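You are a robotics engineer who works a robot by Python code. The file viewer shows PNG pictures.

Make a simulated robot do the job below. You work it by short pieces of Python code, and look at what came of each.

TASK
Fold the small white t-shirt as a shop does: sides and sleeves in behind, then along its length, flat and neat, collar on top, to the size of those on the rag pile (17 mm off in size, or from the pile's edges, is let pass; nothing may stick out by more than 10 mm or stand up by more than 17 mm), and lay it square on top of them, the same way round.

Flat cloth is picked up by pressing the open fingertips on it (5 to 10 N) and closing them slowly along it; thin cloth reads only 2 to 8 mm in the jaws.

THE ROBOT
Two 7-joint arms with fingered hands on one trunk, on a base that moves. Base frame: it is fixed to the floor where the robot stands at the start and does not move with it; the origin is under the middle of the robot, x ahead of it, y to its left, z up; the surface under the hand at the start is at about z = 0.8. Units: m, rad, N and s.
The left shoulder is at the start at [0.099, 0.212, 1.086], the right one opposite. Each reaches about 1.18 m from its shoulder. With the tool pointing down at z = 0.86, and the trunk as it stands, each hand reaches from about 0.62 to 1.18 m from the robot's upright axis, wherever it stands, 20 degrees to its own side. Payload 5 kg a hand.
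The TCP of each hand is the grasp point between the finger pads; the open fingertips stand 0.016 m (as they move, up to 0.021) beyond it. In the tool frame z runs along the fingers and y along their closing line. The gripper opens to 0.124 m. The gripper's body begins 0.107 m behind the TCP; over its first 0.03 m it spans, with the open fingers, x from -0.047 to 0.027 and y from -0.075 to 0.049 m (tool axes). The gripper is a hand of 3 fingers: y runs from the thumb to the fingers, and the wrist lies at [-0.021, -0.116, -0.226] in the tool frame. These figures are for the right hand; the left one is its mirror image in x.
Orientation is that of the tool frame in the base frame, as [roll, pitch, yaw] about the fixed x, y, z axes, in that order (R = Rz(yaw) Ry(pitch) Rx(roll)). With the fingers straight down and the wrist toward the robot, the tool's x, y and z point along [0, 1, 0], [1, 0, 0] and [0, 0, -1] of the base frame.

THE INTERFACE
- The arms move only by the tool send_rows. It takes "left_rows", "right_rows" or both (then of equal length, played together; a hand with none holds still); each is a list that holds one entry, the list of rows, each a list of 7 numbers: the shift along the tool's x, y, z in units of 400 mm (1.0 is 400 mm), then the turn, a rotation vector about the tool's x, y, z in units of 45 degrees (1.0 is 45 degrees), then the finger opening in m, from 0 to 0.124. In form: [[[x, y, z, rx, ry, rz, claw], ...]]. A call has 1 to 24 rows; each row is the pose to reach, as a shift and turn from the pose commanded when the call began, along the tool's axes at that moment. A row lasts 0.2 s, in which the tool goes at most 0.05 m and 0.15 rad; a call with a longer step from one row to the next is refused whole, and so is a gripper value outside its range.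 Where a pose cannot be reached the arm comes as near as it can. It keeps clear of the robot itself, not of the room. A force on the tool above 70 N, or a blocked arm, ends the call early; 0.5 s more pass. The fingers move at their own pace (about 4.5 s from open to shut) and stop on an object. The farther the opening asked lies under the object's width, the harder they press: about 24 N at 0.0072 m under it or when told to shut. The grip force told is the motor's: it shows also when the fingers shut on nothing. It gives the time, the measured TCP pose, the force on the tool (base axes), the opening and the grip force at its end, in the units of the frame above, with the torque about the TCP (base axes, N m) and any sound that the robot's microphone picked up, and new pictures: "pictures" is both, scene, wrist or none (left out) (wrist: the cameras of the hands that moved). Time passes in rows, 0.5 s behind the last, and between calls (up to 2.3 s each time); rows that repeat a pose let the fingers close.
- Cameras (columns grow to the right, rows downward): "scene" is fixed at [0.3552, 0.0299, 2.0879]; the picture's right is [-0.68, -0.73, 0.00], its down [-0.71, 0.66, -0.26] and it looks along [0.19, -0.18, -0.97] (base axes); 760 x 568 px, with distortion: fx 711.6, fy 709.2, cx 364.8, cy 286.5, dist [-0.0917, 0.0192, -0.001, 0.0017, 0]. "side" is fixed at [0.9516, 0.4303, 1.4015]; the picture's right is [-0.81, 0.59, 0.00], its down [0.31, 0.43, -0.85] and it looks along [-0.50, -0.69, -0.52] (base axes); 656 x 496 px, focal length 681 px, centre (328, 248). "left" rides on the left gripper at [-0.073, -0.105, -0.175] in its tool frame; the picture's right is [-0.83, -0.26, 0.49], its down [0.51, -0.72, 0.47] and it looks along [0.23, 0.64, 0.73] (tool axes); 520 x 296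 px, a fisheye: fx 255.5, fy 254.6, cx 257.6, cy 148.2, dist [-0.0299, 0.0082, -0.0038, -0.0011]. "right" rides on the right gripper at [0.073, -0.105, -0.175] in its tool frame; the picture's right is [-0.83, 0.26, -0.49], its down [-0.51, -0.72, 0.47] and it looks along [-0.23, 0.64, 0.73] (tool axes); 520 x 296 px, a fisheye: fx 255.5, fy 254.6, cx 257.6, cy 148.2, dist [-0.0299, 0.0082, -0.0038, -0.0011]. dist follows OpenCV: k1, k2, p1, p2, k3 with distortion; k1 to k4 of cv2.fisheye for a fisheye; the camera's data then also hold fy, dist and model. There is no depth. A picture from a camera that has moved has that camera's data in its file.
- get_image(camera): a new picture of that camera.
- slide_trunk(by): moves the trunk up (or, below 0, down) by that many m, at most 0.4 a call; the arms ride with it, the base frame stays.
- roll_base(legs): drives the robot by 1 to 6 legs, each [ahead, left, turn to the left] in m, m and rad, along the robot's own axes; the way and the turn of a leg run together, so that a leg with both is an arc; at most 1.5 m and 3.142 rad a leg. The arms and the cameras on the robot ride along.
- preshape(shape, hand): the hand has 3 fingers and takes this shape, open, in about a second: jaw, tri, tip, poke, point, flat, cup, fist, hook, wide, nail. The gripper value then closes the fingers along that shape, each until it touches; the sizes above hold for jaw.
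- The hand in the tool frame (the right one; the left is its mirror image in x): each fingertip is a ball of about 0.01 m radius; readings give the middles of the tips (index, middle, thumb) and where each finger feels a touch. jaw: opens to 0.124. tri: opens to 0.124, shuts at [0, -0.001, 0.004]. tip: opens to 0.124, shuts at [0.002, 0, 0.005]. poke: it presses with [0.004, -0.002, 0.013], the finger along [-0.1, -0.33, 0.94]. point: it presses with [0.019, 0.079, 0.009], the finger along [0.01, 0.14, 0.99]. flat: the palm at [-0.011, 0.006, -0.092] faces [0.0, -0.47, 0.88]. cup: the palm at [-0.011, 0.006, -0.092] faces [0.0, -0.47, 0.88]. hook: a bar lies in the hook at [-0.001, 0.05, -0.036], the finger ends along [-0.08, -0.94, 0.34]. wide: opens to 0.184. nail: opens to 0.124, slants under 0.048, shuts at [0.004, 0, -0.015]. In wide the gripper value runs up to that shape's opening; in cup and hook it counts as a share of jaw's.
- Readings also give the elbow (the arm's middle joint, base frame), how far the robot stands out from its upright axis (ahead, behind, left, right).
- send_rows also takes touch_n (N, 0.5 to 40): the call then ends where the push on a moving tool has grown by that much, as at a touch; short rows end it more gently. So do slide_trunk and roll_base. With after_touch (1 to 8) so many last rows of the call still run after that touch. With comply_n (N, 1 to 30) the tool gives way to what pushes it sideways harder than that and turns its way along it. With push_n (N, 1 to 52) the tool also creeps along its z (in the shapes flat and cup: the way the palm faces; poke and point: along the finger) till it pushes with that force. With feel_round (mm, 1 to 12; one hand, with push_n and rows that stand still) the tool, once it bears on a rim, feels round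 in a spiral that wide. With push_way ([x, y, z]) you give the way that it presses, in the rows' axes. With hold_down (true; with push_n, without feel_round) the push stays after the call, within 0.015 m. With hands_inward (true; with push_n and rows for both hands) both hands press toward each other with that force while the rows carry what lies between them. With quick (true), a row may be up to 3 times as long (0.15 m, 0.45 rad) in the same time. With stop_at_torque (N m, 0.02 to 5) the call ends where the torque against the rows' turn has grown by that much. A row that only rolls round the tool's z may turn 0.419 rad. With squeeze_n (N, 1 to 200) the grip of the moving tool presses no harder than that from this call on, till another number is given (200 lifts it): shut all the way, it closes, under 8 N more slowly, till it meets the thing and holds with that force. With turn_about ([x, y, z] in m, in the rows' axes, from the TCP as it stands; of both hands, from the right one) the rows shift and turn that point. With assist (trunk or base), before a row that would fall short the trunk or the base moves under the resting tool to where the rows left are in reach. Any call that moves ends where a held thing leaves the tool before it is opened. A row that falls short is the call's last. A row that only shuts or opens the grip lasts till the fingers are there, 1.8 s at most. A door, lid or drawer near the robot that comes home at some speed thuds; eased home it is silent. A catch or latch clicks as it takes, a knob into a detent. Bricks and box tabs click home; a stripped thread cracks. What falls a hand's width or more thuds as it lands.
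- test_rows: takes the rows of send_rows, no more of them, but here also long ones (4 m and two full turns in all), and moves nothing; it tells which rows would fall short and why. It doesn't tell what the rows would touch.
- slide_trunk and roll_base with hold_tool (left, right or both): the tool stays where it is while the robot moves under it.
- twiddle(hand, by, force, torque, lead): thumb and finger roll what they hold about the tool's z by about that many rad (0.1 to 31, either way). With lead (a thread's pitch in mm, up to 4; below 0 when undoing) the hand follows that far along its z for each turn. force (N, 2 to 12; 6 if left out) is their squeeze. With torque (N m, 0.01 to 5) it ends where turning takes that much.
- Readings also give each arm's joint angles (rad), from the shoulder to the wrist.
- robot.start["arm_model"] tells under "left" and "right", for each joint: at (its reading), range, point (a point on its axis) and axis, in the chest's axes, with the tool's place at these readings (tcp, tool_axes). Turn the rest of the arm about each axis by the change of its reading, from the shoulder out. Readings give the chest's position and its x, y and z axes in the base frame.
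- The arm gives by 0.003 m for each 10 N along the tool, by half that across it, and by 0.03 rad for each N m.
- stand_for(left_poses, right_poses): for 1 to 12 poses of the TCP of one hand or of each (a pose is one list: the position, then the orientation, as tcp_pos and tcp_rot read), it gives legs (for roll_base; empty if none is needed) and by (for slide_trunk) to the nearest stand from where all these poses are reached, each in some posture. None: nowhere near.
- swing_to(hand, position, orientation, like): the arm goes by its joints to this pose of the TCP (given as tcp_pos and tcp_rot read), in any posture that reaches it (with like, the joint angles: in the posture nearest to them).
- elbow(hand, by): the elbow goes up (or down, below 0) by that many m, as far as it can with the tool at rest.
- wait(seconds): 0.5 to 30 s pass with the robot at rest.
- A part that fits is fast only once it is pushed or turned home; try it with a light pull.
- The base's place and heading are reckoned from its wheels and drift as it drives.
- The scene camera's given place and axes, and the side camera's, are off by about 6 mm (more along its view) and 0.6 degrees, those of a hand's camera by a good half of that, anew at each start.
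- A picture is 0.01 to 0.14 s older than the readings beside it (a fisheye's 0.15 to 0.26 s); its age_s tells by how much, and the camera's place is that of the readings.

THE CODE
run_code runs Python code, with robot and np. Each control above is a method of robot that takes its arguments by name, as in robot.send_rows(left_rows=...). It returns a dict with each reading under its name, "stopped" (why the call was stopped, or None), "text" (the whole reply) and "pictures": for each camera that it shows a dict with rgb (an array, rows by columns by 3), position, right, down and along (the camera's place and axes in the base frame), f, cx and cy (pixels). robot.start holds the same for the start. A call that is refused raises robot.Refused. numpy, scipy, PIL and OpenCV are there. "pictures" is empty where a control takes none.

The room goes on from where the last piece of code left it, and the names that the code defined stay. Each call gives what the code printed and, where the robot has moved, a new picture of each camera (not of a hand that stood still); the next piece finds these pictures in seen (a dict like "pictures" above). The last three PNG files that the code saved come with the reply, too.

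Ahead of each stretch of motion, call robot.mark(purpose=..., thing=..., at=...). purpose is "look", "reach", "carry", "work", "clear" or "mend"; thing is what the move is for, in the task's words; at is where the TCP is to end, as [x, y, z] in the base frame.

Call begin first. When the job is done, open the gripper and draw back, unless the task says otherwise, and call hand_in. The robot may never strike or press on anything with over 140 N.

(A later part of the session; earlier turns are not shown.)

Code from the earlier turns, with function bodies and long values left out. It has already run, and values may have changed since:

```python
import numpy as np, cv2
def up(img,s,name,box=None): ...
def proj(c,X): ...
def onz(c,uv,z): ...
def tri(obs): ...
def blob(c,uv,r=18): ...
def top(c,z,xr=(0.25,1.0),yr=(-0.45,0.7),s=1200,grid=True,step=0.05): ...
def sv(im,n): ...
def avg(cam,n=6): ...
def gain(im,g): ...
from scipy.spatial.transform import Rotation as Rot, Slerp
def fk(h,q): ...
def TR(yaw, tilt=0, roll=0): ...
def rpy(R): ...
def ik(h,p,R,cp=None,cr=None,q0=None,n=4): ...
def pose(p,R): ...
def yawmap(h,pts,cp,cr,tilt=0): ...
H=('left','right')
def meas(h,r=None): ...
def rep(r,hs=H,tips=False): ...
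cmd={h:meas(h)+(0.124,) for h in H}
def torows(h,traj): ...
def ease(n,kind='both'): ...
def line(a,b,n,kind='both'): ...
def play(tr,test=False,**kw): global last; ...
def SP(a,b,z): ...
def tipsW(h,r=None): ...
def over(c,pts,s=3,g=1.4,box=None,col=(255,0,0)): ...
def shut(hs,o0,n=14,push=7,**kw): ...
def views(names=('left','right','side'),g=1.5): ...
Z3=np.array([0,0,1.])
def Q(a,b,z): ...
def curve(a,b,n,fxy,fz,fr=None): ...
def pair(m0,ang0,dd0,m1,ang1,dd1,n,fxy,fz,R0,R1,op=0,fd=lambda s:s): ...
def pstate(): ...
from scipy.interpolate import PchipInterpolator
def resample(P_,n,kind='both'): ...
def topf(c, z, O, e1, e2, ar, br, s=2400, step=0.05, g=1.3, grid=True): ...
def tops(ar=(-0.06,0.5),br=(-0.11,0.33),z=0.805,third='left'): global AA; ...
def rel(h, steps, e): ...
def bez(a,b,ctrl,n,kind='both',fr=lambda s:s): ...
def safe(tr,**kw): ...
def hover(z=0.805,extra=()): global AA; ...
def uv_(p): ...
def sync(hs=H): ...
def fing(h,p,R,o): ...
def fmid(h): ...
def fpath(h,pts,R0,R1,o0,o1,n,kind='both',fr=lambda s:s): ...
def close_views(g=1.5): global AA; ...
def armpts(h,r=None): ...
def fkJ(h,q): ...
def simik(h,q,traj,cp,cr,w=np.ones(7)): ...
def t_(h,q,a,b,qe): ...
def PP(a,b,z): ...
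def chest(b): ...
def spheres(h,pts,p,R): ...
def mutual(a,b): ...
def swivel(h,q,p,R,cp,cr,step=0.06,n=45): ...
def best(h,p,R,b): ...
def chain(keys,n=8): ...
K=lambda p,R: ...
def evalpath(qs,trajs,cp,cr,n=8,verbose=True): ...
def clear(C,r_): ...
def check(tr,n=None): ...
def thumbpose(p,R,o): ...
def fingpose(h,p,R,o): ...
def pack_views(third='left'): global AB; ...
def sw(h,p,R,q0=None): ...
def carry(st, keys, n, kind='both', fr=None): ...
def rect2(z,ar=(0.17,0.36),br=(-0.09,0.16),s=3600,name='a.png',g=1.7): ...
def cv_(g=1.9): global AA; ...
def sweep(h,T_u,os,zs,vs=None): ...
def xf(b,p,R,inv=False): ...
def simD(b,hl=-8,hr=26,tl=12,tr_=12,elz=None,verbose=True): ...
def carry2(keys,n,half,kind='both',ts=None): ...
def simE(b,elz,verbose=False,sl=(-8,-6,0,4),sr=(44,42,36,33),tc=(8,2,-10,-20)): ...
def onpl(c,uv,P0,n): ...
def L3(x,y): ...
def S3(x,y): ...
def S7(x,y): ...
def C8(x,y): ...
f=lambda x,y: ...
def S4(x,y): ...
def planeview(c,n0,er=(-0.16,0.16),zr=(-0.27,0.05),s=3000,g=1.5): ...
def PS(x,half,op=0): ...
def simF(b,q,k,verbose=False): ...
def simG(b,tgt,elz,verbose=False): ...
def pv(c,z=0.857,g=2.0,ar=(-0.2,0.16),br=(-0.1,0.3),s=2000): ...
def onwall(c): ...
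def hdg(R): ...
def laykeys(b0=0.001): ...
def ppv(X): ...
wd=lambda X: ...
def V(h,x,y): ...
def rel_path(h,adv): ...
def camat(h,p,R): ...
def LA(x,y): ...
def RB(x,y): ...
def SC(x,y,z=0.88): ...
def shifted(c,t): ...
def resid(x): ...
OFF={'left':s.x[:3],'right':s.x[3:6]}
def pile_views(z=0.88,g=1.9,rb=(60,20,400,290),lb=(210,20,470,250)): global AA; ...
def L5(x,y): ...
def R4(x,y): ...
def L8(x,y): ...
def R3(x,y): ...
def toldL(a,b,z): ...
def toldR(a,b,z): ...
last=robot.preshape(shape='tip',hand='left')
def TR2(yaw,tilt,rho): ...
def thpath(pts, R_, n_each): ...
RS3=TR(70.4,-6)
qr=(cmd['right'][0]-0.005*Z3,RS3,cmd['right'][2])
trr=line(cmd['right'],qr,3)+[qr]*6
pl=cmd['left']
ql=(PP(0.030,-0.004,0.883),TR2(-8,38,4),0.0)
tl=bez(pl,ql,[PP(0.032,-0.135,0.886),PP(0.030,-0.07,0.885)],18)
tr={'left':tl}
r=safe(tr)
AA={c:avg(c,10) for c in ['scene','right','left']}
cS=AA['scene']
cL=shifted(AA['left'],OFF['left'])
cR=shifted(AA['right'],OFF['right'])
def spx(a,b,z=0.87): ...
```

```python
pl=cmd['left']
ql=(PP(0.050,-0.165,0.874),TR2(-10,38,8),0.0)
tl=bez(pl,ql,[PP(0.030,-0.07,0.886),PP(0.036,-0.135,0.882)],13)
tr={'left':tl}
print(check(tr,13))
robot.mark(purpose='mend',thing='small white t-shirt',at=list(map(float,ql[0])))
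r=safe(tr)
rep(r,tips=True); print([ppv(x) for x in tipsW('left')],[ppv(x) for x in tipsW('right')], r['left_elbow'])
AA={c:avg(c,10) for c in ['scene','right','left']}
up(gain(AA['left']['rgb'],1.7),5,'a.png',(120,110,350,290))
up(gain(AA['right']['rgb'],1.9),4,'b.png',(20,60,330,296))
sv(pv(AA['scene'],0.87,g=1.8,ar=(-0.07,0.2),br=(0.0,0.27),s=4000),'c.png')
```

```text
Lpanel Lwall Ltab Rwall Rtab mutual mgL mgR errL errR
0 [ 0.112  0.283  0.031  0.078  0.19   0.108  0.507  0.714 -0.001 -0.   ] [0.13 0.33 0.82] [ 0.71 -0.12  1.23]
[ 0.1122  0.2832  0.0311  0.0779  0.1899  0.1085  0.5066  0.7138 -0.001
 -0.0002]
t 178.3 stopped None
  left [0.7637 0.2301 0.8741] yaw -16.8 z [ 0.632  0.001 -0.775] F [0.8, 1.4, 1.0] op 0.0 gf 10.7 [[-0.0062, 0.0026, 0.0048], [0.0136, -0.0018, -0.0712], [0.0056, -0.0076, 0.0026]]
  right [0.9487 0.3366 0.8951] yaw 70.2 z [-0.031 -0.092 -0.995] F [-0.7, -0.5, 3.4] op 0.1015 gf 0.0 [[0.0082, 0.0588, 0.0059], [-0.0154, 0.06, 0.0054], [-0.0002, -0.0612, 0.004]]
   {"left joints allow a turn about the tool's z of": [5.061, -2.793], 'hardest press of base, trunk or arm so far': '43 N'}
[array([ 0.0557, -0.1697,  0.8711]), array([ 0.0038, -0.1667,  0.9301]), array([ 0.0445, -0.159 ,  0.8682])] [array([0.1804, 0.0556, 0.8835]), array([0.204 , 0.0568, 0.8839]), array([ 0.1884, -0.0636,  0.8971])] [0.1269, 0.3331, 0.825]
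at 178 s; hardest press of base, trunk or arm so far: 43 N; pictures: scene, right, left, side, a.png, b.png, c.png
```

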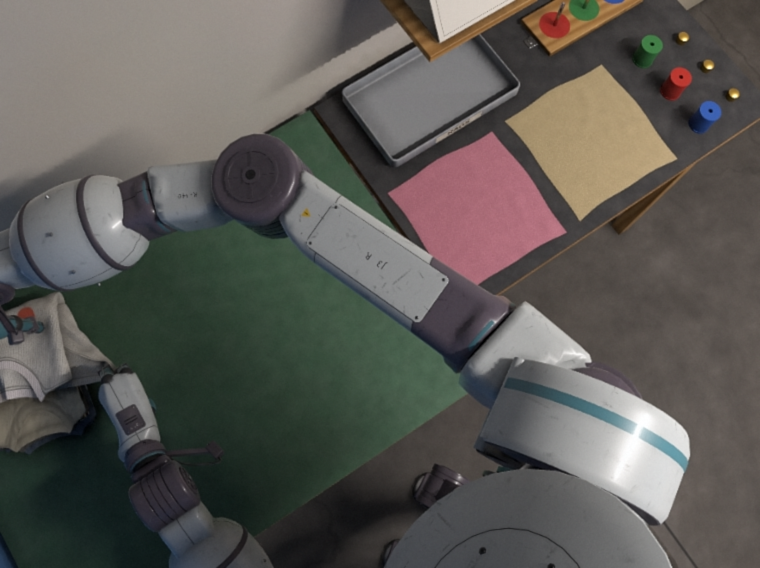

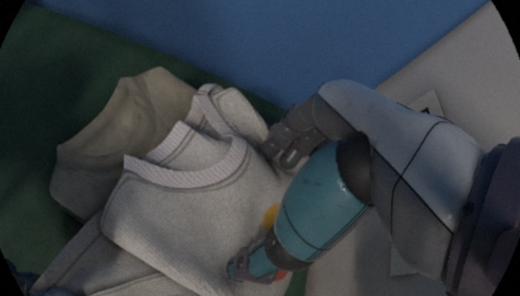

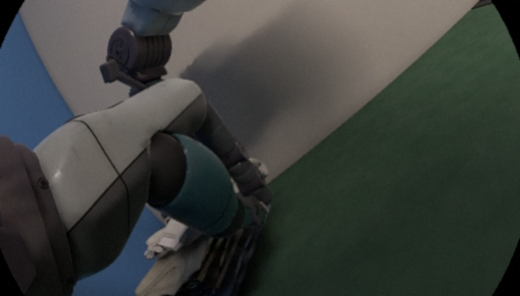

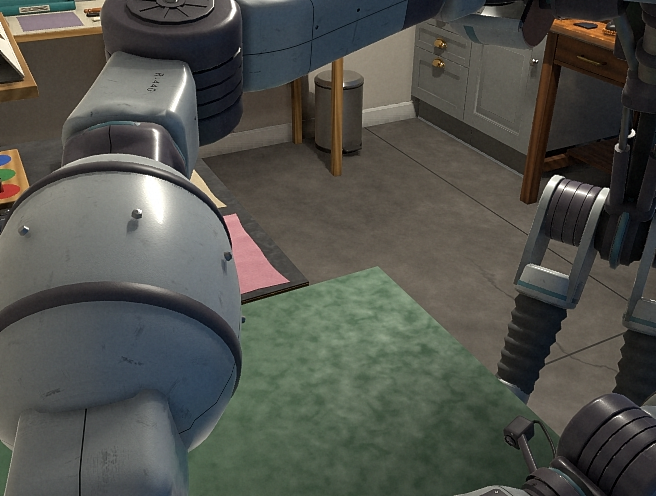

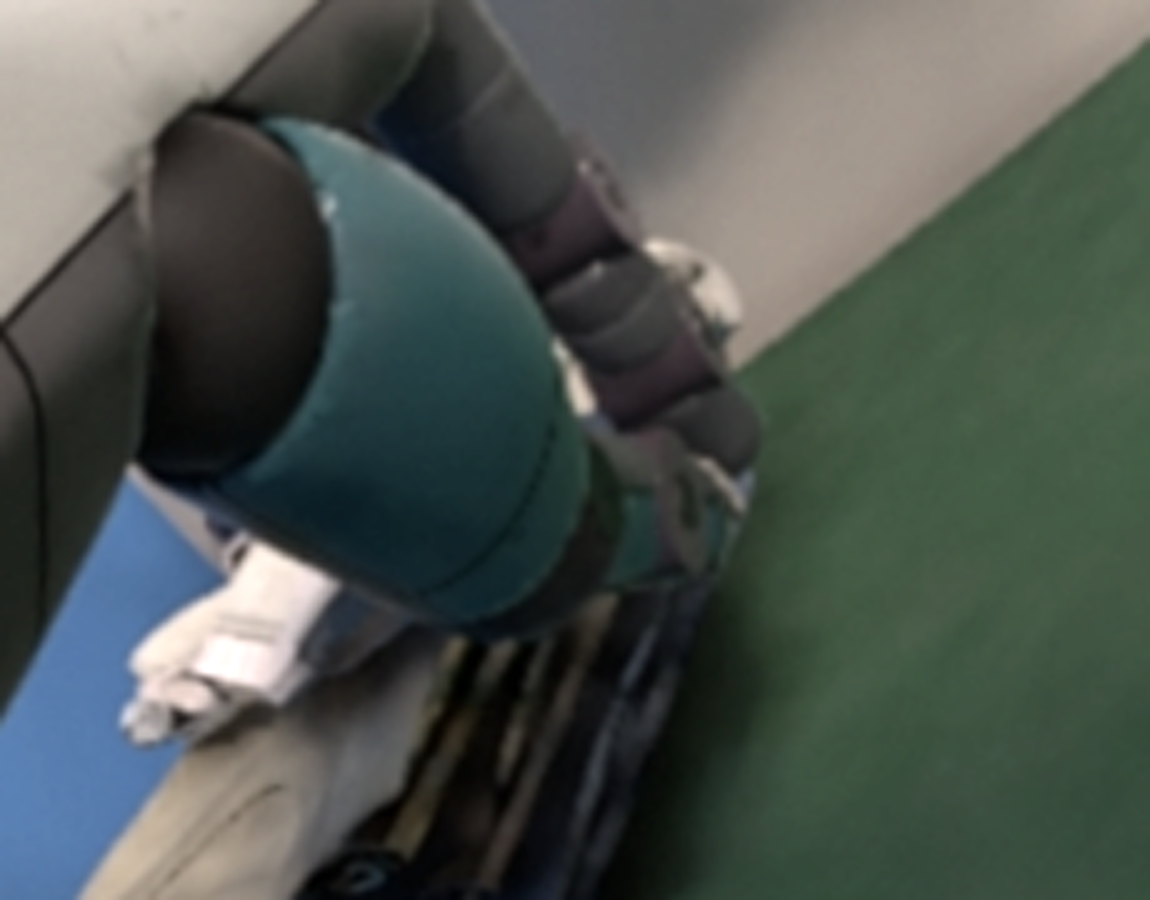

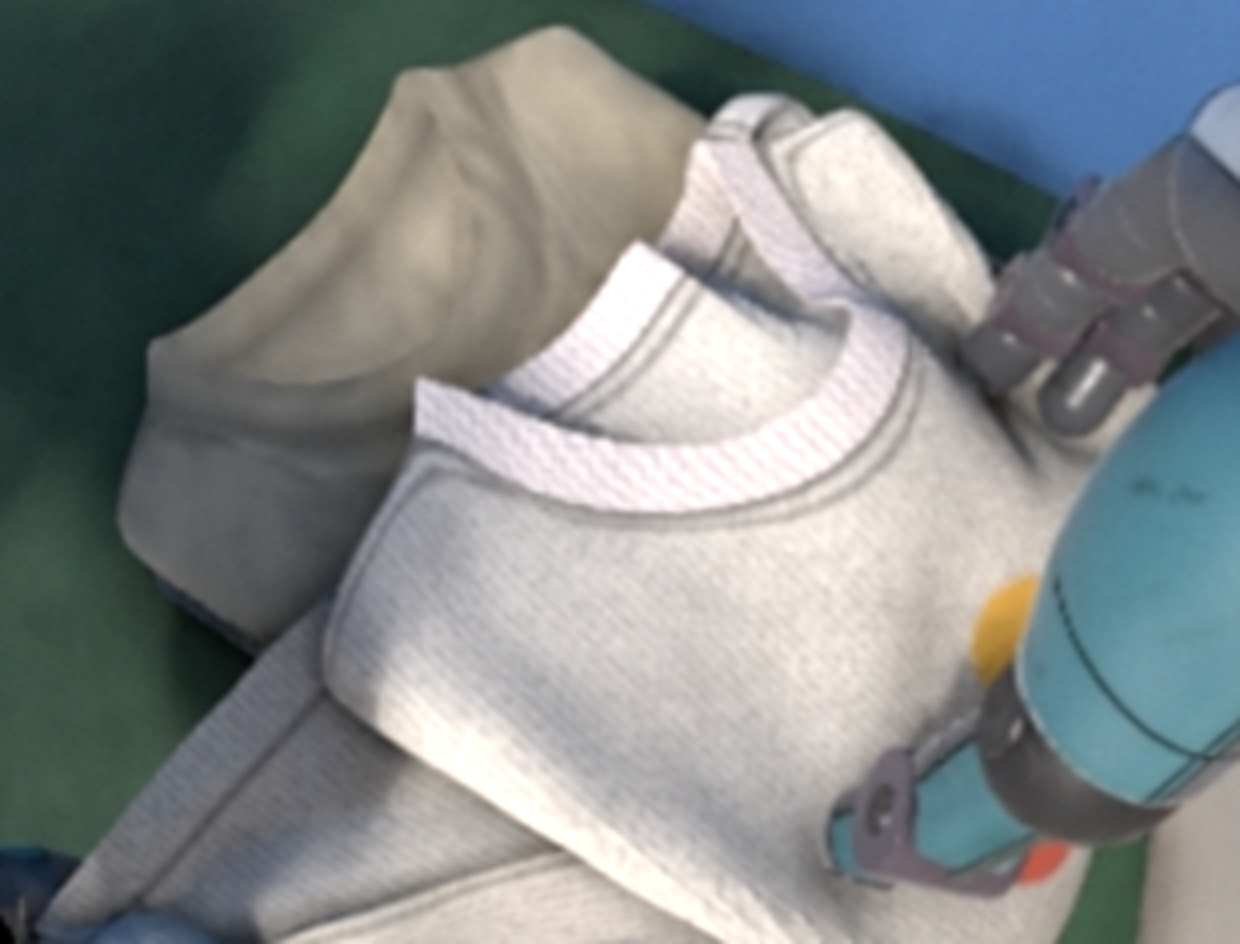

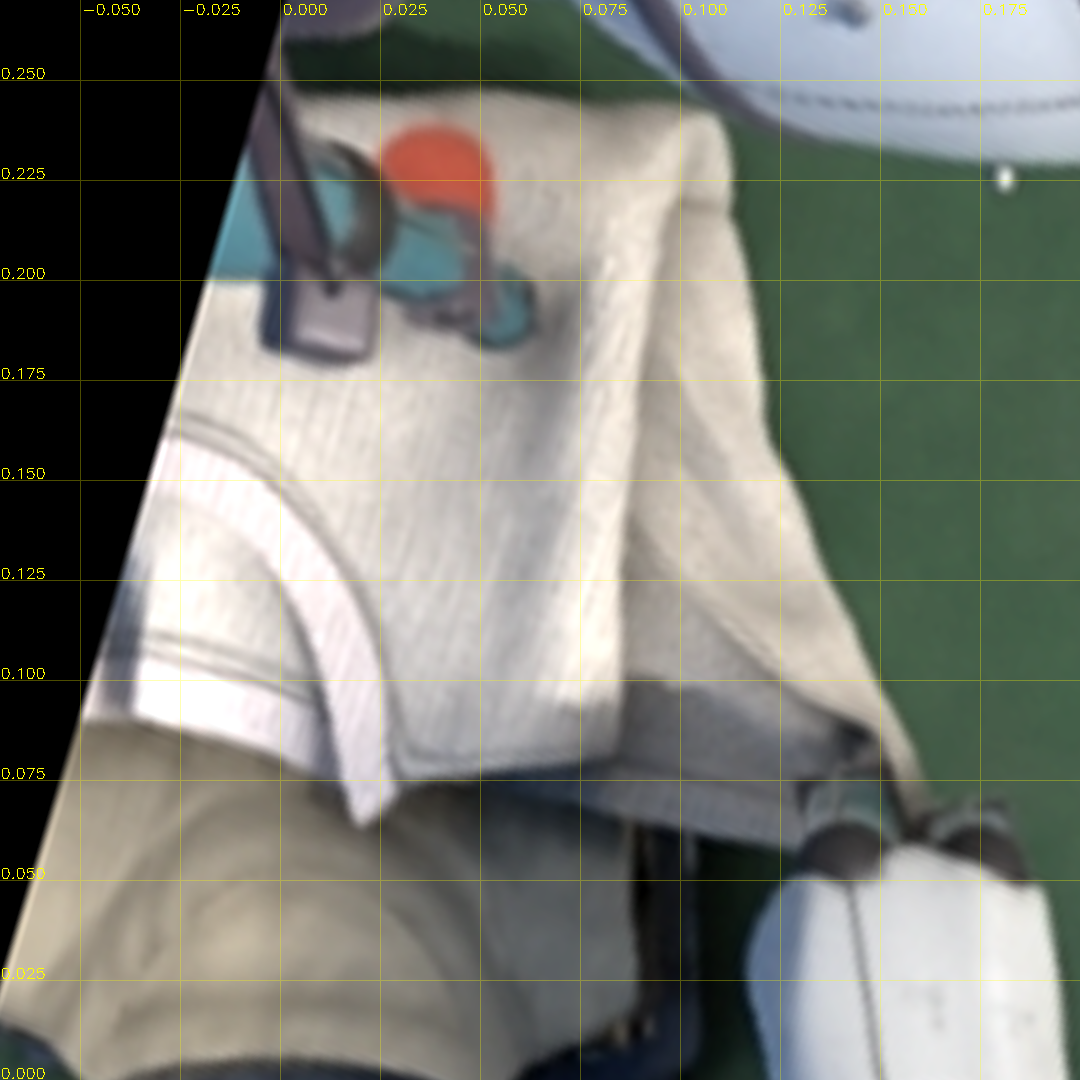

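```python
cS=AA['scene']; cL=shifted(AA['left'],OFF['left']); cR=shifted(AA['right'],OFF['right'])
for n,obs in [('collar tip R',[(cS,spx(0.064,-0.02)),(cR,(123.7,154.3))]),
              ('sh corner R',[(cS,spx(0.081,-0.084)),(cR,(101.3,229.5))]),
              ('neck ridge',[(cS,spx(0.091,0.037)),(cR,(179.3,119.8))]),
              ('sh corner L',[(cR,(231.5,87)),(cL,(145.7,242.3))]),
              ('tube L',[(cR,(206,83)),(cL,(144,253.5))])]:
    X,e=tri(obs); print(n,ppv(X),e)
up(gain(AA['left']['rgb'],1.6),12,'a.png',(135,205,215,270))
up(gain(AA['right']['rgb'],1.6),10,'b.png',(165,70,275,160))
```

```text
collar tip R [ 0.0628 -0.0214  0.8741] [array([-0.1,  0.1]), array([-0.1,  0.2])]
sh corner R [ 0.0788 -0.0852  0.8759] [array([-0.3,  0.5]), array([0.2, 1.2])]
neck ridge [0.088  0.0326 0.8798] [array([0.1, 0. ]), array([ 0.1, -0.1])]
sh corner L [0.1146 0.0885 0.8914] [array([0.4, 1.6]), array([-1. ,  0.3])]
tube L [0.091  0.0815 0.8835] [array([0.5, 2.3]), array([-1.4,  0.4])]
at 178 s; hardest press of base, trunk or arm so far: 43 N; pictures: a.png, b.png
```

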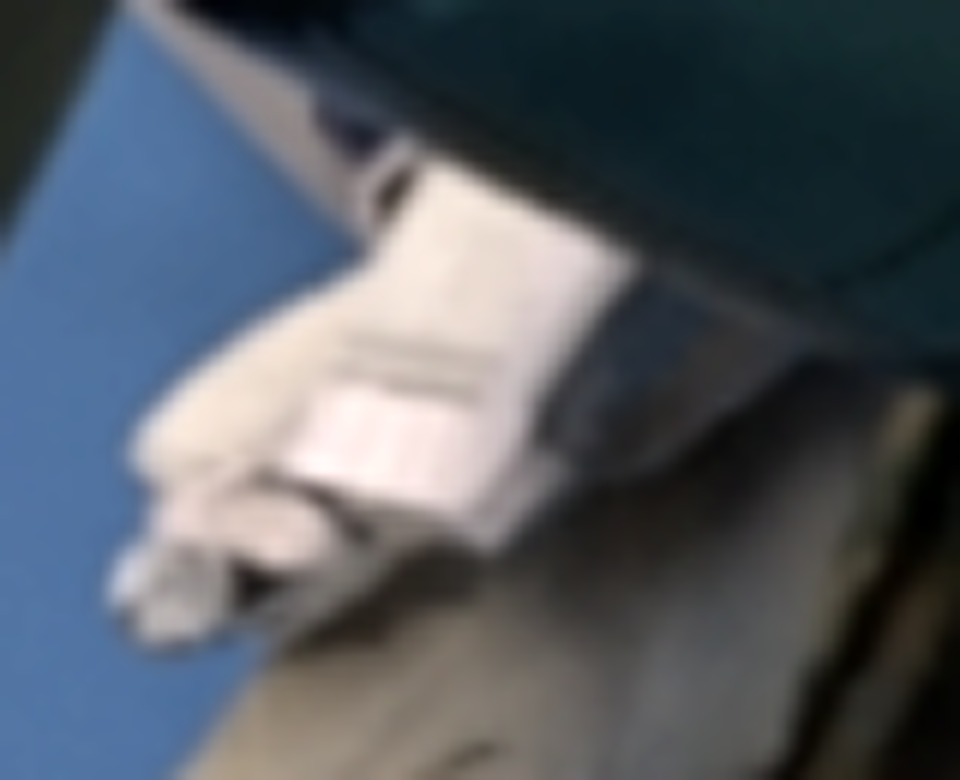

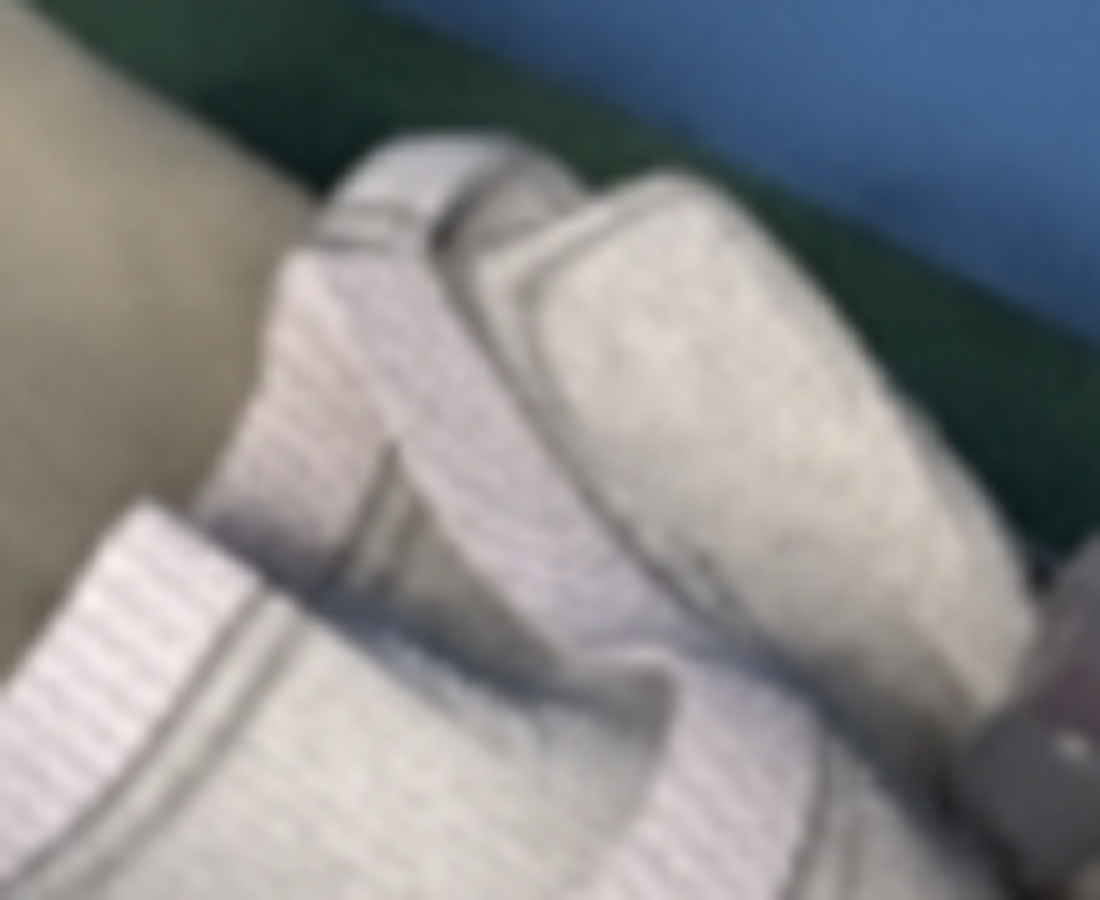

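```python
RLp=TR(-8,38); RRp=TR(18,36)
Lpre=thumbpose(toldL(0.055,0.072,0.905),RLp,0.05)
Rpre=thumbpose(toldR(0.045,-0.125,0.885),RRp,0.05)
Lg=thumbpose(toldL(0.125,0.072,0.885),RLp,0.03)
Rg=thumbpose(toldR(0.092,-0.075,0.872),RRp,0.03)
l0=(cmd['left'][0],cmd['left'][1],0.124)
N=20
tl=bez(l0,Lpre,[PP(-0.03,-0.165,0.90),PP(-0.02,0.0,0.965)],16); tl+= [tl[-1]]*0
tl=bez(l0,Lpre,[PP(-0.03,-0.165,0.90),PP(-0.02,0.06,0.975)],N)
tl=[(p,R,max(0.05,0.124-0.0055*(i+1))) for i,(p,R,o) in enumerate(tl)]
trr=bez(cmd['right'],Rpre,[PP(0.19,-0.01,0.97),PP(0.17,-0.19,0.99),PP(0.06,-0.17,0.95)],N,fr=lambda s:s*s*(3-2*s))
tr={'left':tl+line(Lpre,Lg,4),'right':trr+line(Rpre,Rg,4)}
print(check(tr,2))
print(play(tr,test=True))
```

```text
Lpanel Lwall Ltab Rwall Rtab mutual mgL mgR errL errR
0 [ 0.245  0.297  0.035  0.079  0.198  0.133  0.474  0.723 -0.    -0.   ] [0.12 0.34 0.83] [ 0.71 -0.13  1.24]
1 [ 0.231  0.311  0.046  0.088  0.218  0.135  0.443  0.763 -0.    -0.001] [0.11 0.35 0.83] [ 0.71 -0.17  1.27]
2 [ 0.205  0.323  0.059  0.112  0.237  0.119  0.429  0.695 -0.    -0.   ] [0.1  0.38 0.84] [ 0.71 -0.22  1.29]
3 [ 0.17   0.329  0.073  0.139  0.249  0.11   0.432  0.671 -0.001 -0.001] [0.11 0.41 0.85] [ 0.71 -0.27  1.29]
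4 [ 0.13   0.323  0.085  0.165  0.246  0.114  0.464  0.656 -0.002 -0.   ] [0.12 0.44 0.87] [ 0.7  -0.31  1.26]
5 [ 0.093  0.308  0.094  0.194  0.23   0.123  0.528  0.517 -0.002 -0.002] [0.14 0.46 0.88] [ 0.69 -0.32  1.22]
6 [ 0.064  0.288  0.099  0.212  0.209  0.112  0.614  0.465 -0.001 -0.   ] [0.16 0.48 0.9 ] [ 0.69 -0.3   1.18]
7 [ 0.043  0.265  0.099  0.217  0.187  0.103  0.708  0.467 -0.001 -0.   ] [0.18 0.49 0.91] [ 0.69 -0.28  1.15]
8 [ 0.031  0.243  0.097  0.223  0.17   0.095  0.795  0.503 -0.    -0.001] [0.2  0.49 0.92] [ 0.68 -0.25  1.14]
9 [ 0.028  0.226  0.093  0.227  0.158  0.087  0.862  0.522 -0.    -0.   ] [0.21 0.48 0.92] [ 0.68 -0.23  1.13]
10 [ 0.03   0.195  0.08   0.229  0.149  0.066  0.822  0.553 -0.001 -0.   ] [0.24 0.47 0.92] [ 0.69 -0.22  1.13]
11 [ 0.039  0.165  0.068  0.206  0.139  0.048  0.775  0.626 -0.001 -0.   ] [0.27 0.46 0.92] [ 0.69 -0.21  1.13]
[ 0.0276  0.1648  0.035   0.0788  0.1394  0.0478  0.4292  0.4653 -0.0017
 -0.0016]
every row is in reach
left fingertips at the last pose, as now bent (base frame): [[0.93, 0.422, 0.901], [0.882, 0.448, 0.958], [0.922, 0.436, 0.896]]
right fingertips at the last pose, as now bent (base frame): [[0.904, 0.328, 0.918], [0.911, 0.306, 0.92], [0.813, 0.291, 0.849]]
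at 178 s; hardest press of base, trunk or arm so far: 43 N; pictures: scene, side
```

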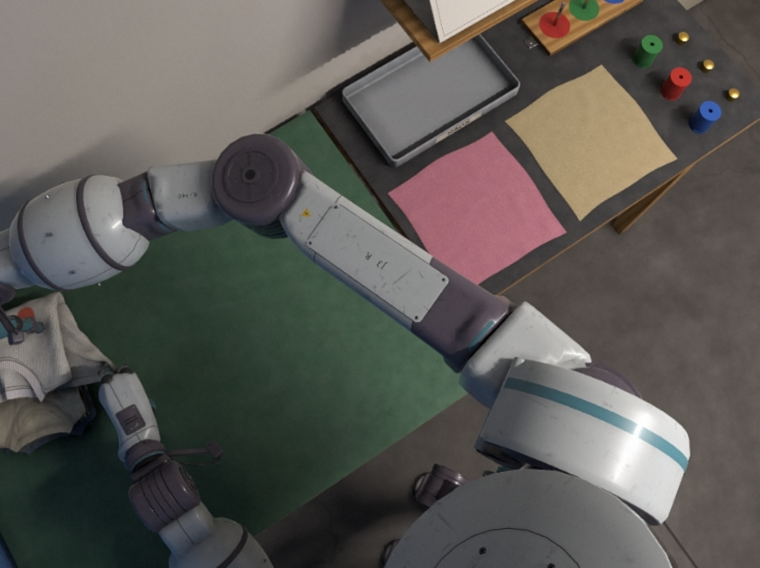

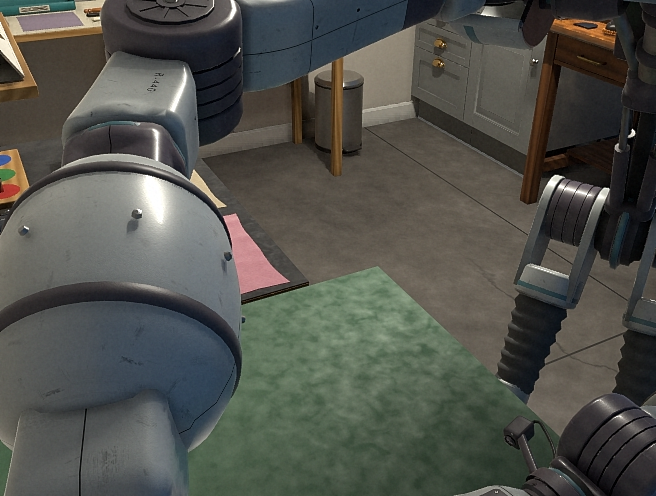

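```python
RLp=TR(-2,38); RRp=TR(20,36)
def Rz_(d): return Rot.from_euler('z',d,degrees=True).as_matrix()
def Ry_(d): return Rot.from_euler('y',d,degrees=True).as_matrix()
GR={'left':Rz_(19.6)@RLp,'right':Rz_(19.6)@RRp}
def PF(x,op=0.0,G=None):
    # x: Mx,My,Mz,heading,pitch,half,(extra yaw of both hands in the pair frame)
    G=G or GR; x=list(x)+[0]
    F=Rz_(x[3])@Ry_(-x[4]); e=Rz_(x[3])[:,1]; Y=Rz_(x[6])
    return {'left':(np.array(x[:3])+x[5]*e,F@Y@G['left'],op),'right':(np.array(x[:3])-x[5]*e,F@Y@G['right'],op)}
def pfpath(keys,n,kind='both',ts=None,G=None,op=0.0):
    Kk=np.array([list(k[0])+list(k[1:]) for k in keys],float)
    X=PchipInterpolator(np.linspace(0,1,len(Kk)) if ts is None else ts,Kk)(ease(n,kind))
    S_=[PF(x,op,G) for x in X]; return {h:[s[h] for s in S_] for h in H}
Lpre=thumbpose(toldL(0.055,0.072,0.905),RLp,0.05)
Rpre=thumbpose(toldR(0.045,-0.125,0.885),RRp,0.05)
Lg=thumbpose(toldL(0.125,0.072,0.885),RLp,0.0)
Rg=thumbpose(toldR(0.092,-0.075,0.872),RRp,0.0)
tl=bez(l0,Lpre,[PP(-0.03,-0.165,0.90),PP(-0.02,0.06,0.975)],N)
trr=bez(cmd['right'],Rpre,[PP(0.19,-0.01,0.97),PP(0.17,-0.19,0.99),PP(0.06,-0.17,0.95)],N,fr=lambda s:s*s*(3-2*s))
tr={'left':tl+line(Lpre,Lg,4),'right':trr+line(Rpre,Rg,4)}
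cp=np.array(last['chest position']); cr=np.array(last['chest axes']).T
q0={h:last[h+'_joint angles'] for h in H}
q1,_=evalpath(q0,tr,cp,cr,n=8)
M0=(Lg[0]+Rg[0])/2
lift=pfpath([(M0,-19.6,0,0.072,0),(PP(0.16,-0.03,1.03),-17,-8,0.072,-5),(PP(0.13,-0.09,1.19),-2,-12,0.072,-20),((0.685,0.225,1.29),21.9,-12,0.072,-28)],24)
q2,_=evalpath(q1,lift,cp,cr,n=4)
b0=np.array(last['robot x, y, heading']); b1=np.array([-0.27,0.0,np.radians(-8.8)])
Tb=Rz_(np.degrees(b1[2]-b0[2])); cp1=Tb@(cp-[b0[0],b0[1],0])+[b1[0],b1[1],0]; cr1=Tb@cr
ua=Rz_(-8.8)[:,0]; ub=Rz_(-8.8)[:,1]; TO=np.array([0.355,-0.097,0])
def TT(a,b,z): return TO+a*ua+b*ub+z*Z3
lay=pfpath([(TT(0,0,1.29),-8.8,-12,0.072,-28),(TT(-0.01,0,1.08),-8.8,-20,0.072,-28),(TT(0.16,0,0.93),-8.8,-32,0.072,-28),(TT(0.385,0,0.82),-8.8,-38,0.072,-28)],24)
q3,_=evalpath(q2,lay,cp1,cr1,n=4)
fold=pfpath([(TT(0.385,0,0.82),-8.8,-38,0.072,-28),(TT(0.28,0,0.96),-8.8,-30,0.072,-28),(TT(0.12,0,0.96),-8.8,-12,0.072,-15),(TT(0.0,0,0.83),-8.8,0,0.072,0)],24)
q4,_=evalpath(q3,fold,cp1,cr1,n=4)
print(q4)
```

```text
Lpanel Lwall Ltab Rwall Rtab mutual mgL mgR errL errR
0 [ 0.183  0.297  0.035  0.079  0.198  0.111  0.423  0.674 -0.001 -0.002] [0.11 0.39 0.84] [ 0.71 -0.27  1.29]
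1 [ 0.062  0.265  0.08   0.165  0.187  0.094  0.451  0.464 -0.001 -0.002] [0.18 0.46 0.89] [ 0.68 -0.28  1.15]
2 [ 0.049  0.177  0.049  0.217  0.131  0.047  0.706  0.498 -0.001 -0.001] [0.25 0.42 0.89] [ 0.68 -0.22  1.12]
   Lpanel Lwall Ltab Rwall Rtab mutual mgL mgR errL errR
0 [ 0.066  0.161  0.051  0.181  0.148  0.038  0.679  0.684 -0.001 -0.001] [0.28 0.42 0.91] [ 0.69 -0.25  1.15]
1 [ 0.08   0.143  0.078  0.16   0.21   0.035  0.658  0.614 -0.001 -0.001] [0.33 0.43 0.94] [ 0.7  -0.28  1.2 ]
2 [ 0.093  0.142  0.093  0.156  0.297  0.029  0.652  0.532 -0.001 -0.002] [0.37 0.44 0.98] [ 0.7  -0.31  1.25]
3 [ 0.098  0.169  0.115  0.163  0.383  0.026  0.555  0.443 -0.002 -0.002] [0.39 0.45 1.01] [ 0.69 -0.34  1.3 ]
4 [ 0.095  0.23   0.13   0.195  0.423  0.025  0.263  0.289 -0.    -0.001] [0.39 0.45 1.02] [ 0.67 -0.37  1.33]
5 [ 0.064  0.332  0.14   0.219  0.436  0.025  0.003  0.162 -0.002 -0.001] [0.39 0.48 1.05] [ 0.66 -0.39  1.35]
   Lpanel Lwall Ltab Rwall Rtab mutual mgL mgR errL errR
0 [ 0.274  0.633  0.214  0.629  0.486  0.025  0.024  0.111 -0.001 -0.001] [0.19 0.3  0.99] [ 0.01 -0.62  1.31]
1 [ 0.25   0.635  0.219  0.632  0.385  0.025  0.083  0.102 -0.001 -0.001] [0.11 0.34 0.93] [ 0.01 -0.62  1.26]
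2 [ 0.244  0.569  0.241  0.566  0.284  0.025  0.111  0.128 -0.002 -0.002] [0.09 0.34 0.91] [ 0.03 -0.61  1.22]
3 [ 0.259  0.433  0.167  0.43   0.206  0.025  0.437  0.457 -0.    -0.   ] [0.13 0.3  0.93] [ 0.09 -0.55  1.2 ]
4 [ 0.301  0.314  0.138  0.308  0.147  0.025  0.631  0.889 -0.    -0.   ] [0.19 0.23 0.98] [ 0.15 -0.47  1.18]
5 [ 0.357  0.223  0.112  0.218  0.112  0.025  0.496  0.618 -0.    -0.   ] [0.24 0.16 1.05] [ 0.19 -0.36  1.15]
   Lpanel Lwall Ltab Rwall Rtab mutual mgL mgR errL errR
0 [ 0.366  0.229  0.126  0.224  0.127  0.025  0.516  0.67  -0.001 -0.001] [0.22 0.2  1.02] [ 0.17 -0.44  1.2 ]
1 [ 0.325  0.272  0.172  0.267  0.204  0.025  0.601  0.84  -0.001 -0.002] [0.2  0.25 0.99] [ 0.14 -0.51  1.23]
2 [ 0.289  0.342  0.173  0.339  0.24   0.025  0.686  0.745 -0.001 -0.   ] [0.13 0.3  0.93] [ 0.07 -0.57  1.21]
3 [ 0.283  0.452  0.182  0.448  0.223  0.026  0.415  0.464 -0.    -0.002] [0.05 0.31 0.88] [-0.01 -0.62  1.18]
4 [ 0.284  0.549  0.161  0.543  0.156  0.03   0.357  0.402 -0.    -0.002] [-0.03  0.32  0.85] [-0.07 -0.63  1.13]
5 [ 0.29   0.613  0.118  0.607  0.102  0.035  0.374  0.411 -0.001 -0.002] [-0.1   0.32  0.83] [-0.11 -0.63  1.08]
{'left': array([ 0.4799,  0.3367, -0.7586,  2.0836, -0.8716, -1.3025,  1.1455]), 'right': array([ 1.1335,  1.0007, -1.3939,  2.0595, -0.4825, -0.3965,  1.515 ])}
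at 178 s; hardest press of base, trunk or arm so far: 43 N; pictures: none, as the robot has not moved
```

```python
robot.mark(purpose='mend',thing='small white t-shirt',at=list(map(float,Lpre[0])))
last=robot.preshape(shape='jaw',hand='left')
cmd['left']=(cmd['left'][0],cmd['left'][1],0.124)
rep(last,tips=True)
c=avg('scene',6); sv(pv(c,0.87,g=1.8,ar=(-0.07,0.2),br=(0.0,0.27),s=3000),'c.png')
up(gain(avg('left',6)['rgb'],1.7),5,'a.png',(120,110,350,290))
```

```text
t 179.2 stopped None
  left [0.7635 0.2301 0.874 ] yaw -16.8 z [ 0.632 -0.001 -0.775] F [0.0, 1.0, 0.9] op 0.1134 gf 0.1 [[-0.0081, 0.0696, 0.0043], [0.0156, 0.0663, 0.0052], [0.0004, -0.0691, 0.0037]]
  right [0.9489 0.3367 0.8948] yaw 70.2 z [-0.031 -0.092 -0.995] F [-0.2, 0.2, 3.1] op 0.0991 gf 0.1 [[0.0086, 0.0587, 0.0052], [-0.0152, 0.0602, 0.0046], [-0.0002, -0.0612, 0.004]]
   {'hardest press of base, trunk or arm so far': '43 N'}
at 180 s; hardest press of base, trunk or arm so far: 43 N; pictures: scene, left, side, c.png, a.png
```

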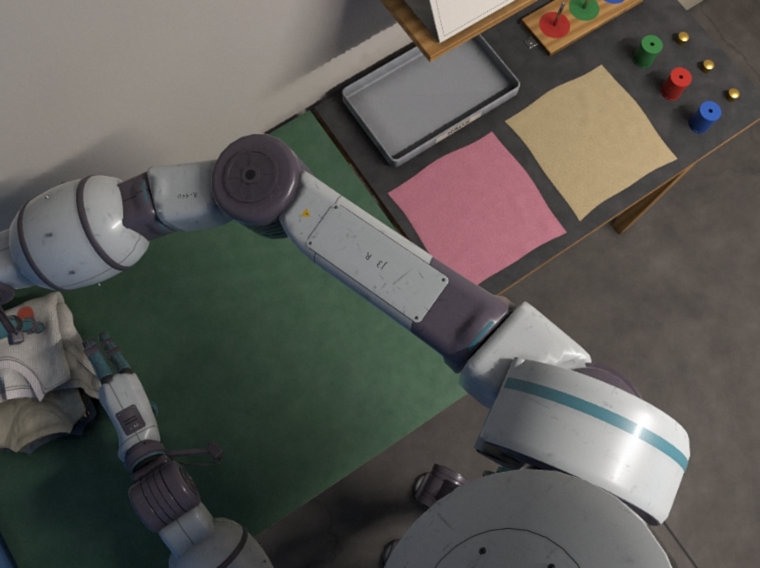

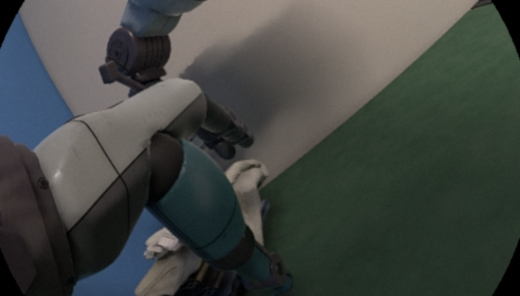

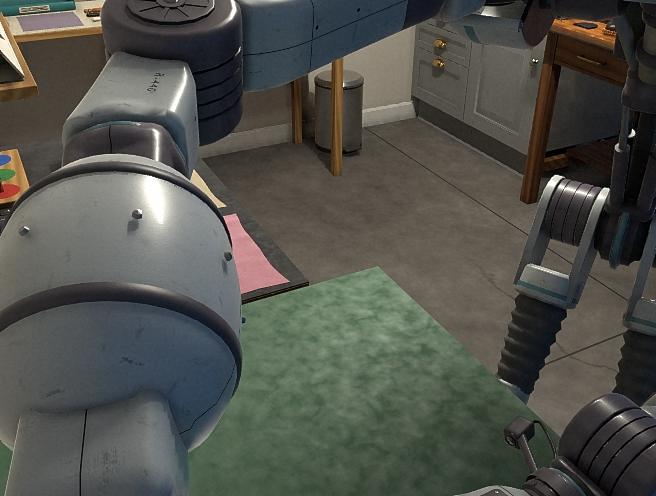

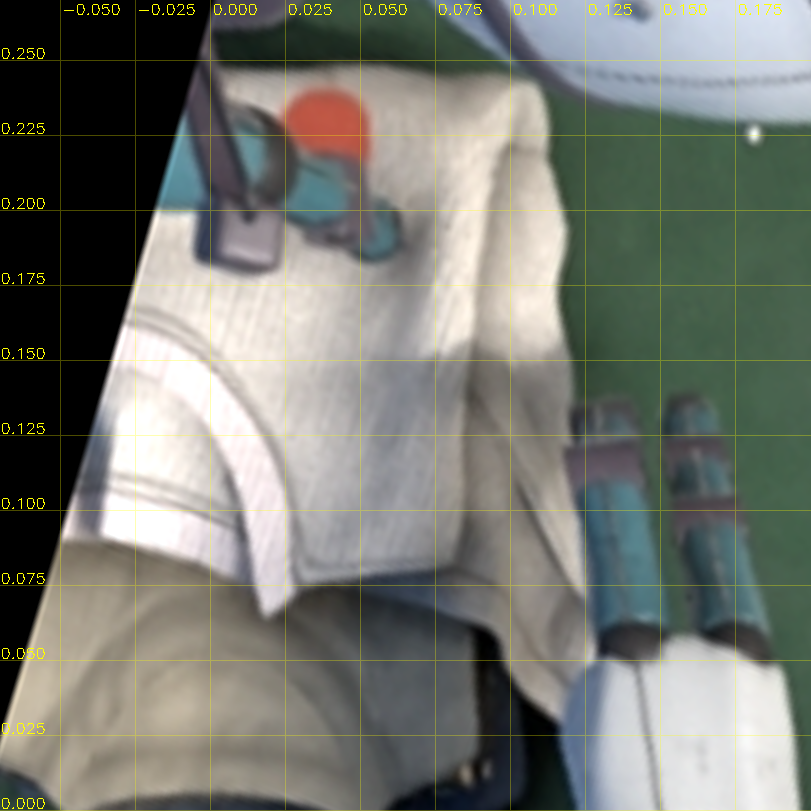

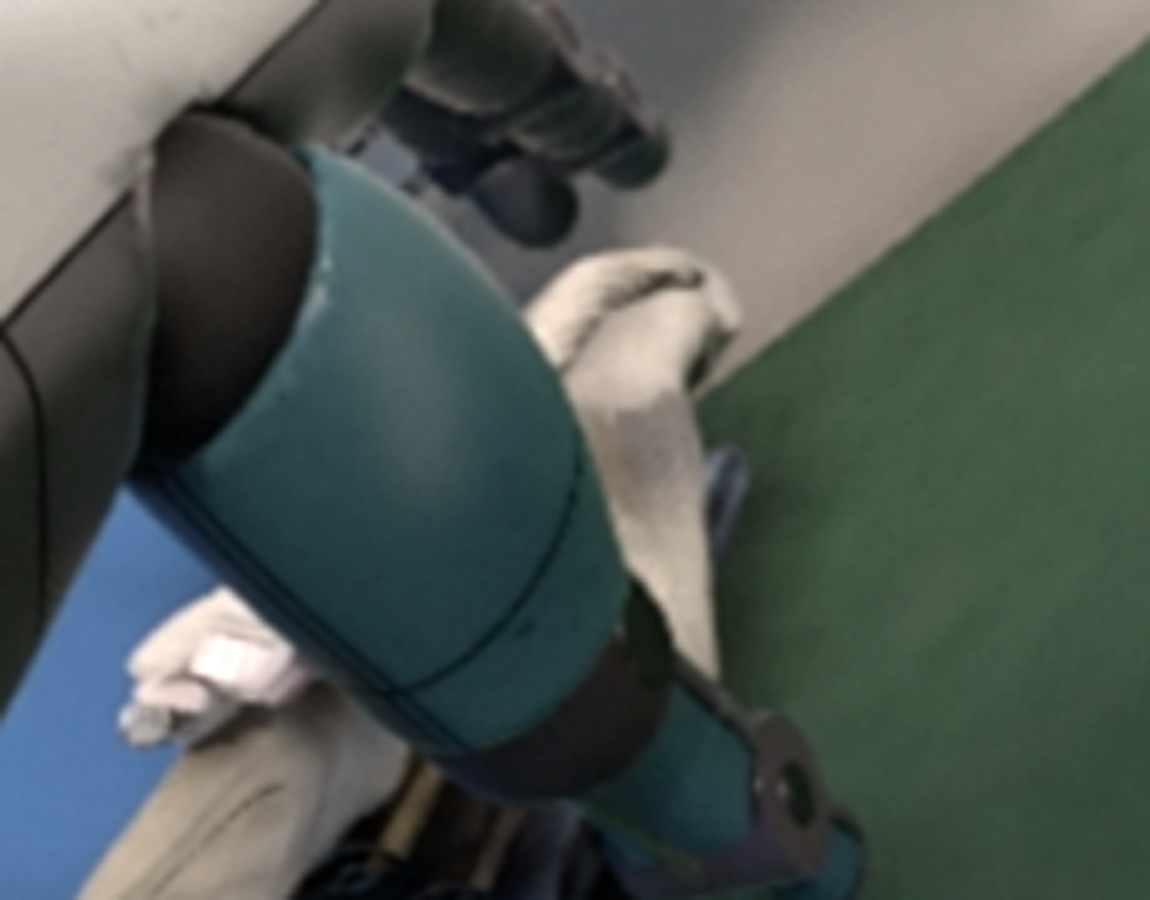

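```python
l0=cmd['left']
N=20
tl=bez(l0,Lpre,[PP(0.03,-0.175,0.96),PP(0.0,0.04,0.99)],N)
tl=[(p,R,max(0.05,0.124-0.0055*(i+1))) for i,(p,R,o) in enumerate(tl)]
trr=bez(cmd['right'],Rpre,[PP(0.19,-0.01,0.97),PP(0.18,-0.18,0.99),PP(0.07,-0.17,0.96)],N,fr=lambda s:s*s*(3-2*s))
tr={'left':tl,'right':trr}
for k in range(0,N,2):
    print([ppv(t[k][0]+t[k][1]@np.array([0,sg*(t[k][2]/2+0.0095),0.003])) for t in (tl,trr) for sg in (-1,1)])
mn=check(tr,4); print(mn)
assert mn[0]>0.04 and mn[5]>0.04
r=safe(tr)
rep(r,tips=True); print([ppv(x) for x in tipsW('left')],[ppv(x) for x in tipsW('right')], r['left_elbow'])
AA={c:avg(c,10) for c in ['scene','right','left']}
up(gain(AA['left']['rgb'],1.7),5,'a.png',(190,70,440,290))
up(gain(AA['right']['rgb'],1.9),5,'b.png',(90,70,340,290))
sv(pv(AA['scene'],0.87,g=1.8,ar=(-0.07,0.2),br=(0.0,0.27),s=3000),'c.png')
```

```text
[array([-0.0043, -0.1683,  0.837 ]), array([ 0.1044, -0.1611,  0.9209]), array([ 0.1888, -0.0626,  0.9052]), array([0.1891, 0.0557, 0.8929])]
[array([-0.0046, -0.1648,  0.8583]), array([ 0.0951, -0.1563,  0.9356]), array([ 0.1867, -0.073 ,  0.9239]), array([0.1898, 0.044 , 0.9142])]
[array([-0.0061, -0.1509,  0.8814]), array([ 0.0846, -0.141 ,  0.9522]), array([ 0.1795, -0.0943,  0.9406]), array([0.1899, 0.0188, 0.9372])]
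[array([-0.0075, -0.1247,  0.9032]), array([ 0.0742, -0.1135,  0.9674]), array([ 0.165 , -0.1228,  0.951 ]), array([ 0.1863, -0.0179,  0.9578])]
[array([-0.0072, -0.0878,  0.9206]), array([ 0.0654, -0.0755,  0.9782]), array([ 0.1436, -0.1498,  0.9532]), array([ 0.1759, -0.0585,  0.9719])]
[array([-0.0035, -0.0451,  0.9319]), array([ 0.0601, -0.0323,  0.9827]), array([ 0.1178, -0.1673,  0.9478]), array([ 0.158 , -0.093 ,  0.9768])]
[array([ 0.0049, -0.0031,  0.9361]), array([0.0597, 0.0097, 0.9802]), array([ 0.0921, -0.1714,  0.9366]), array([ 0.1357, -0.1135,  0.9724])]
[array([0.0149, 0.0316, 0.9314]), array([0.0674, 0.0454, 0.9739]), array([ 0.0709, -0.163 ,  0.9217]), array([ 0.1149, -0.1176,  0.9608])]
[array([0.0276, 0.0559, 0.9214]), array([0.0798, 0.0709, 0.9639]), array([ 0.0577, -0.1471,  0.9056]), array([ 0.1011, -0.1088,  0.9458])]
[array([0.0411, 0.0697, 0.91  ]), array([0.093 , 0.0858, 0.9525]), array([ 0.0527, -0.1301,  0.8909]), array([ 0.0958, -0.0943,  0.9314])]
   Lpanel Lwall Ltab Rwall Rtab mutual mgL mgR errL errR
0 [ 0.244  0.292  0.035  0.079  0.198  0.109  0.447  0.724 -0.    -0.001] [0.13 0.33 0.83] [ 0.71 -0.16  1.26]
1 [ 0.197  0.3    0.058  0.109  0.237  0.07   0.432  0.675 -0.001 -0.002] [0.15 0.37 0.84] [ 0.71 -0.27  1.3 ]
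2 [ 0.129  0.286  0.082  0.159  0.234  0.079  0.457  0.533 -0.001 -0.002] [0.17 0.42 0.86] [ 0.69 -0.33  1.22]
3 [ 0.07   0.257  0.092  0.212  0.191  0.085  0.587  0.469 -0.001 -0.   ] [0.2  0.44 0.88] [ 0.68 -0.28  1.15]
4 [ 0.049  0.226  0.076  0.223  0.158  0.08   0.755  0.498 -0.    -0.001] [0.22 0.44 0.89] [ 0.68 -0.24  1.13]
[ 0.0492  0.2263  0.0352  0.0788  0.1583  0.0701  0.4318  0.4694 -0.0013
 -0.0018]
t 187.0 stopped None
  left [0.8685 0.4545 0.9299] yaw -3.0 z [ 0.621 -0.022 -0.783] F [0.3, 0.6, 1.3] op 0.0502 gf 0.1 [[-0.0091, 0.0345, 0.0048], [0.0152, 0.0353, 0.0052], [0.0005, -0.0364, 0.0027]]
  right [0.8033 0.2776 0.9071] yaw 19.8 z [ 0.551  0.2   -0.81 ] F [0.2, -0.1, -0.3] op 0.0502 gf 0.0 [[0.0086, 0.0347, 0.0058], [-0.0143, 0.0348, 0.0055], [0.0003, -0.0363, 0.0038]]
   {"left joints allow a turn about the tool's z of": [3.491, -0.524], "right joints allow a turn about the tool's z of": [1.047, -1.745], 'hardest press of base, trunk or arm so far': '43 N'}
[array([0.1047, 0.0818, 0.9475]), array([0.0984, 0.1052, 0.9479]), array([0.0474, 0.0747, 0.9052])] [array([ 0.0901, -0.08  ,  0.9228]), array([ 0.1046, -0.0978,  0.923 ]), array([ 0.05  , -0.1237,  0.8827])] [0.2209, 0.4428, 0.893]
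at 187 s; hardest press of base, trunk or arm so far: 43 N; pictures: scene, right, left, side, a.png, b.png, c.png
```

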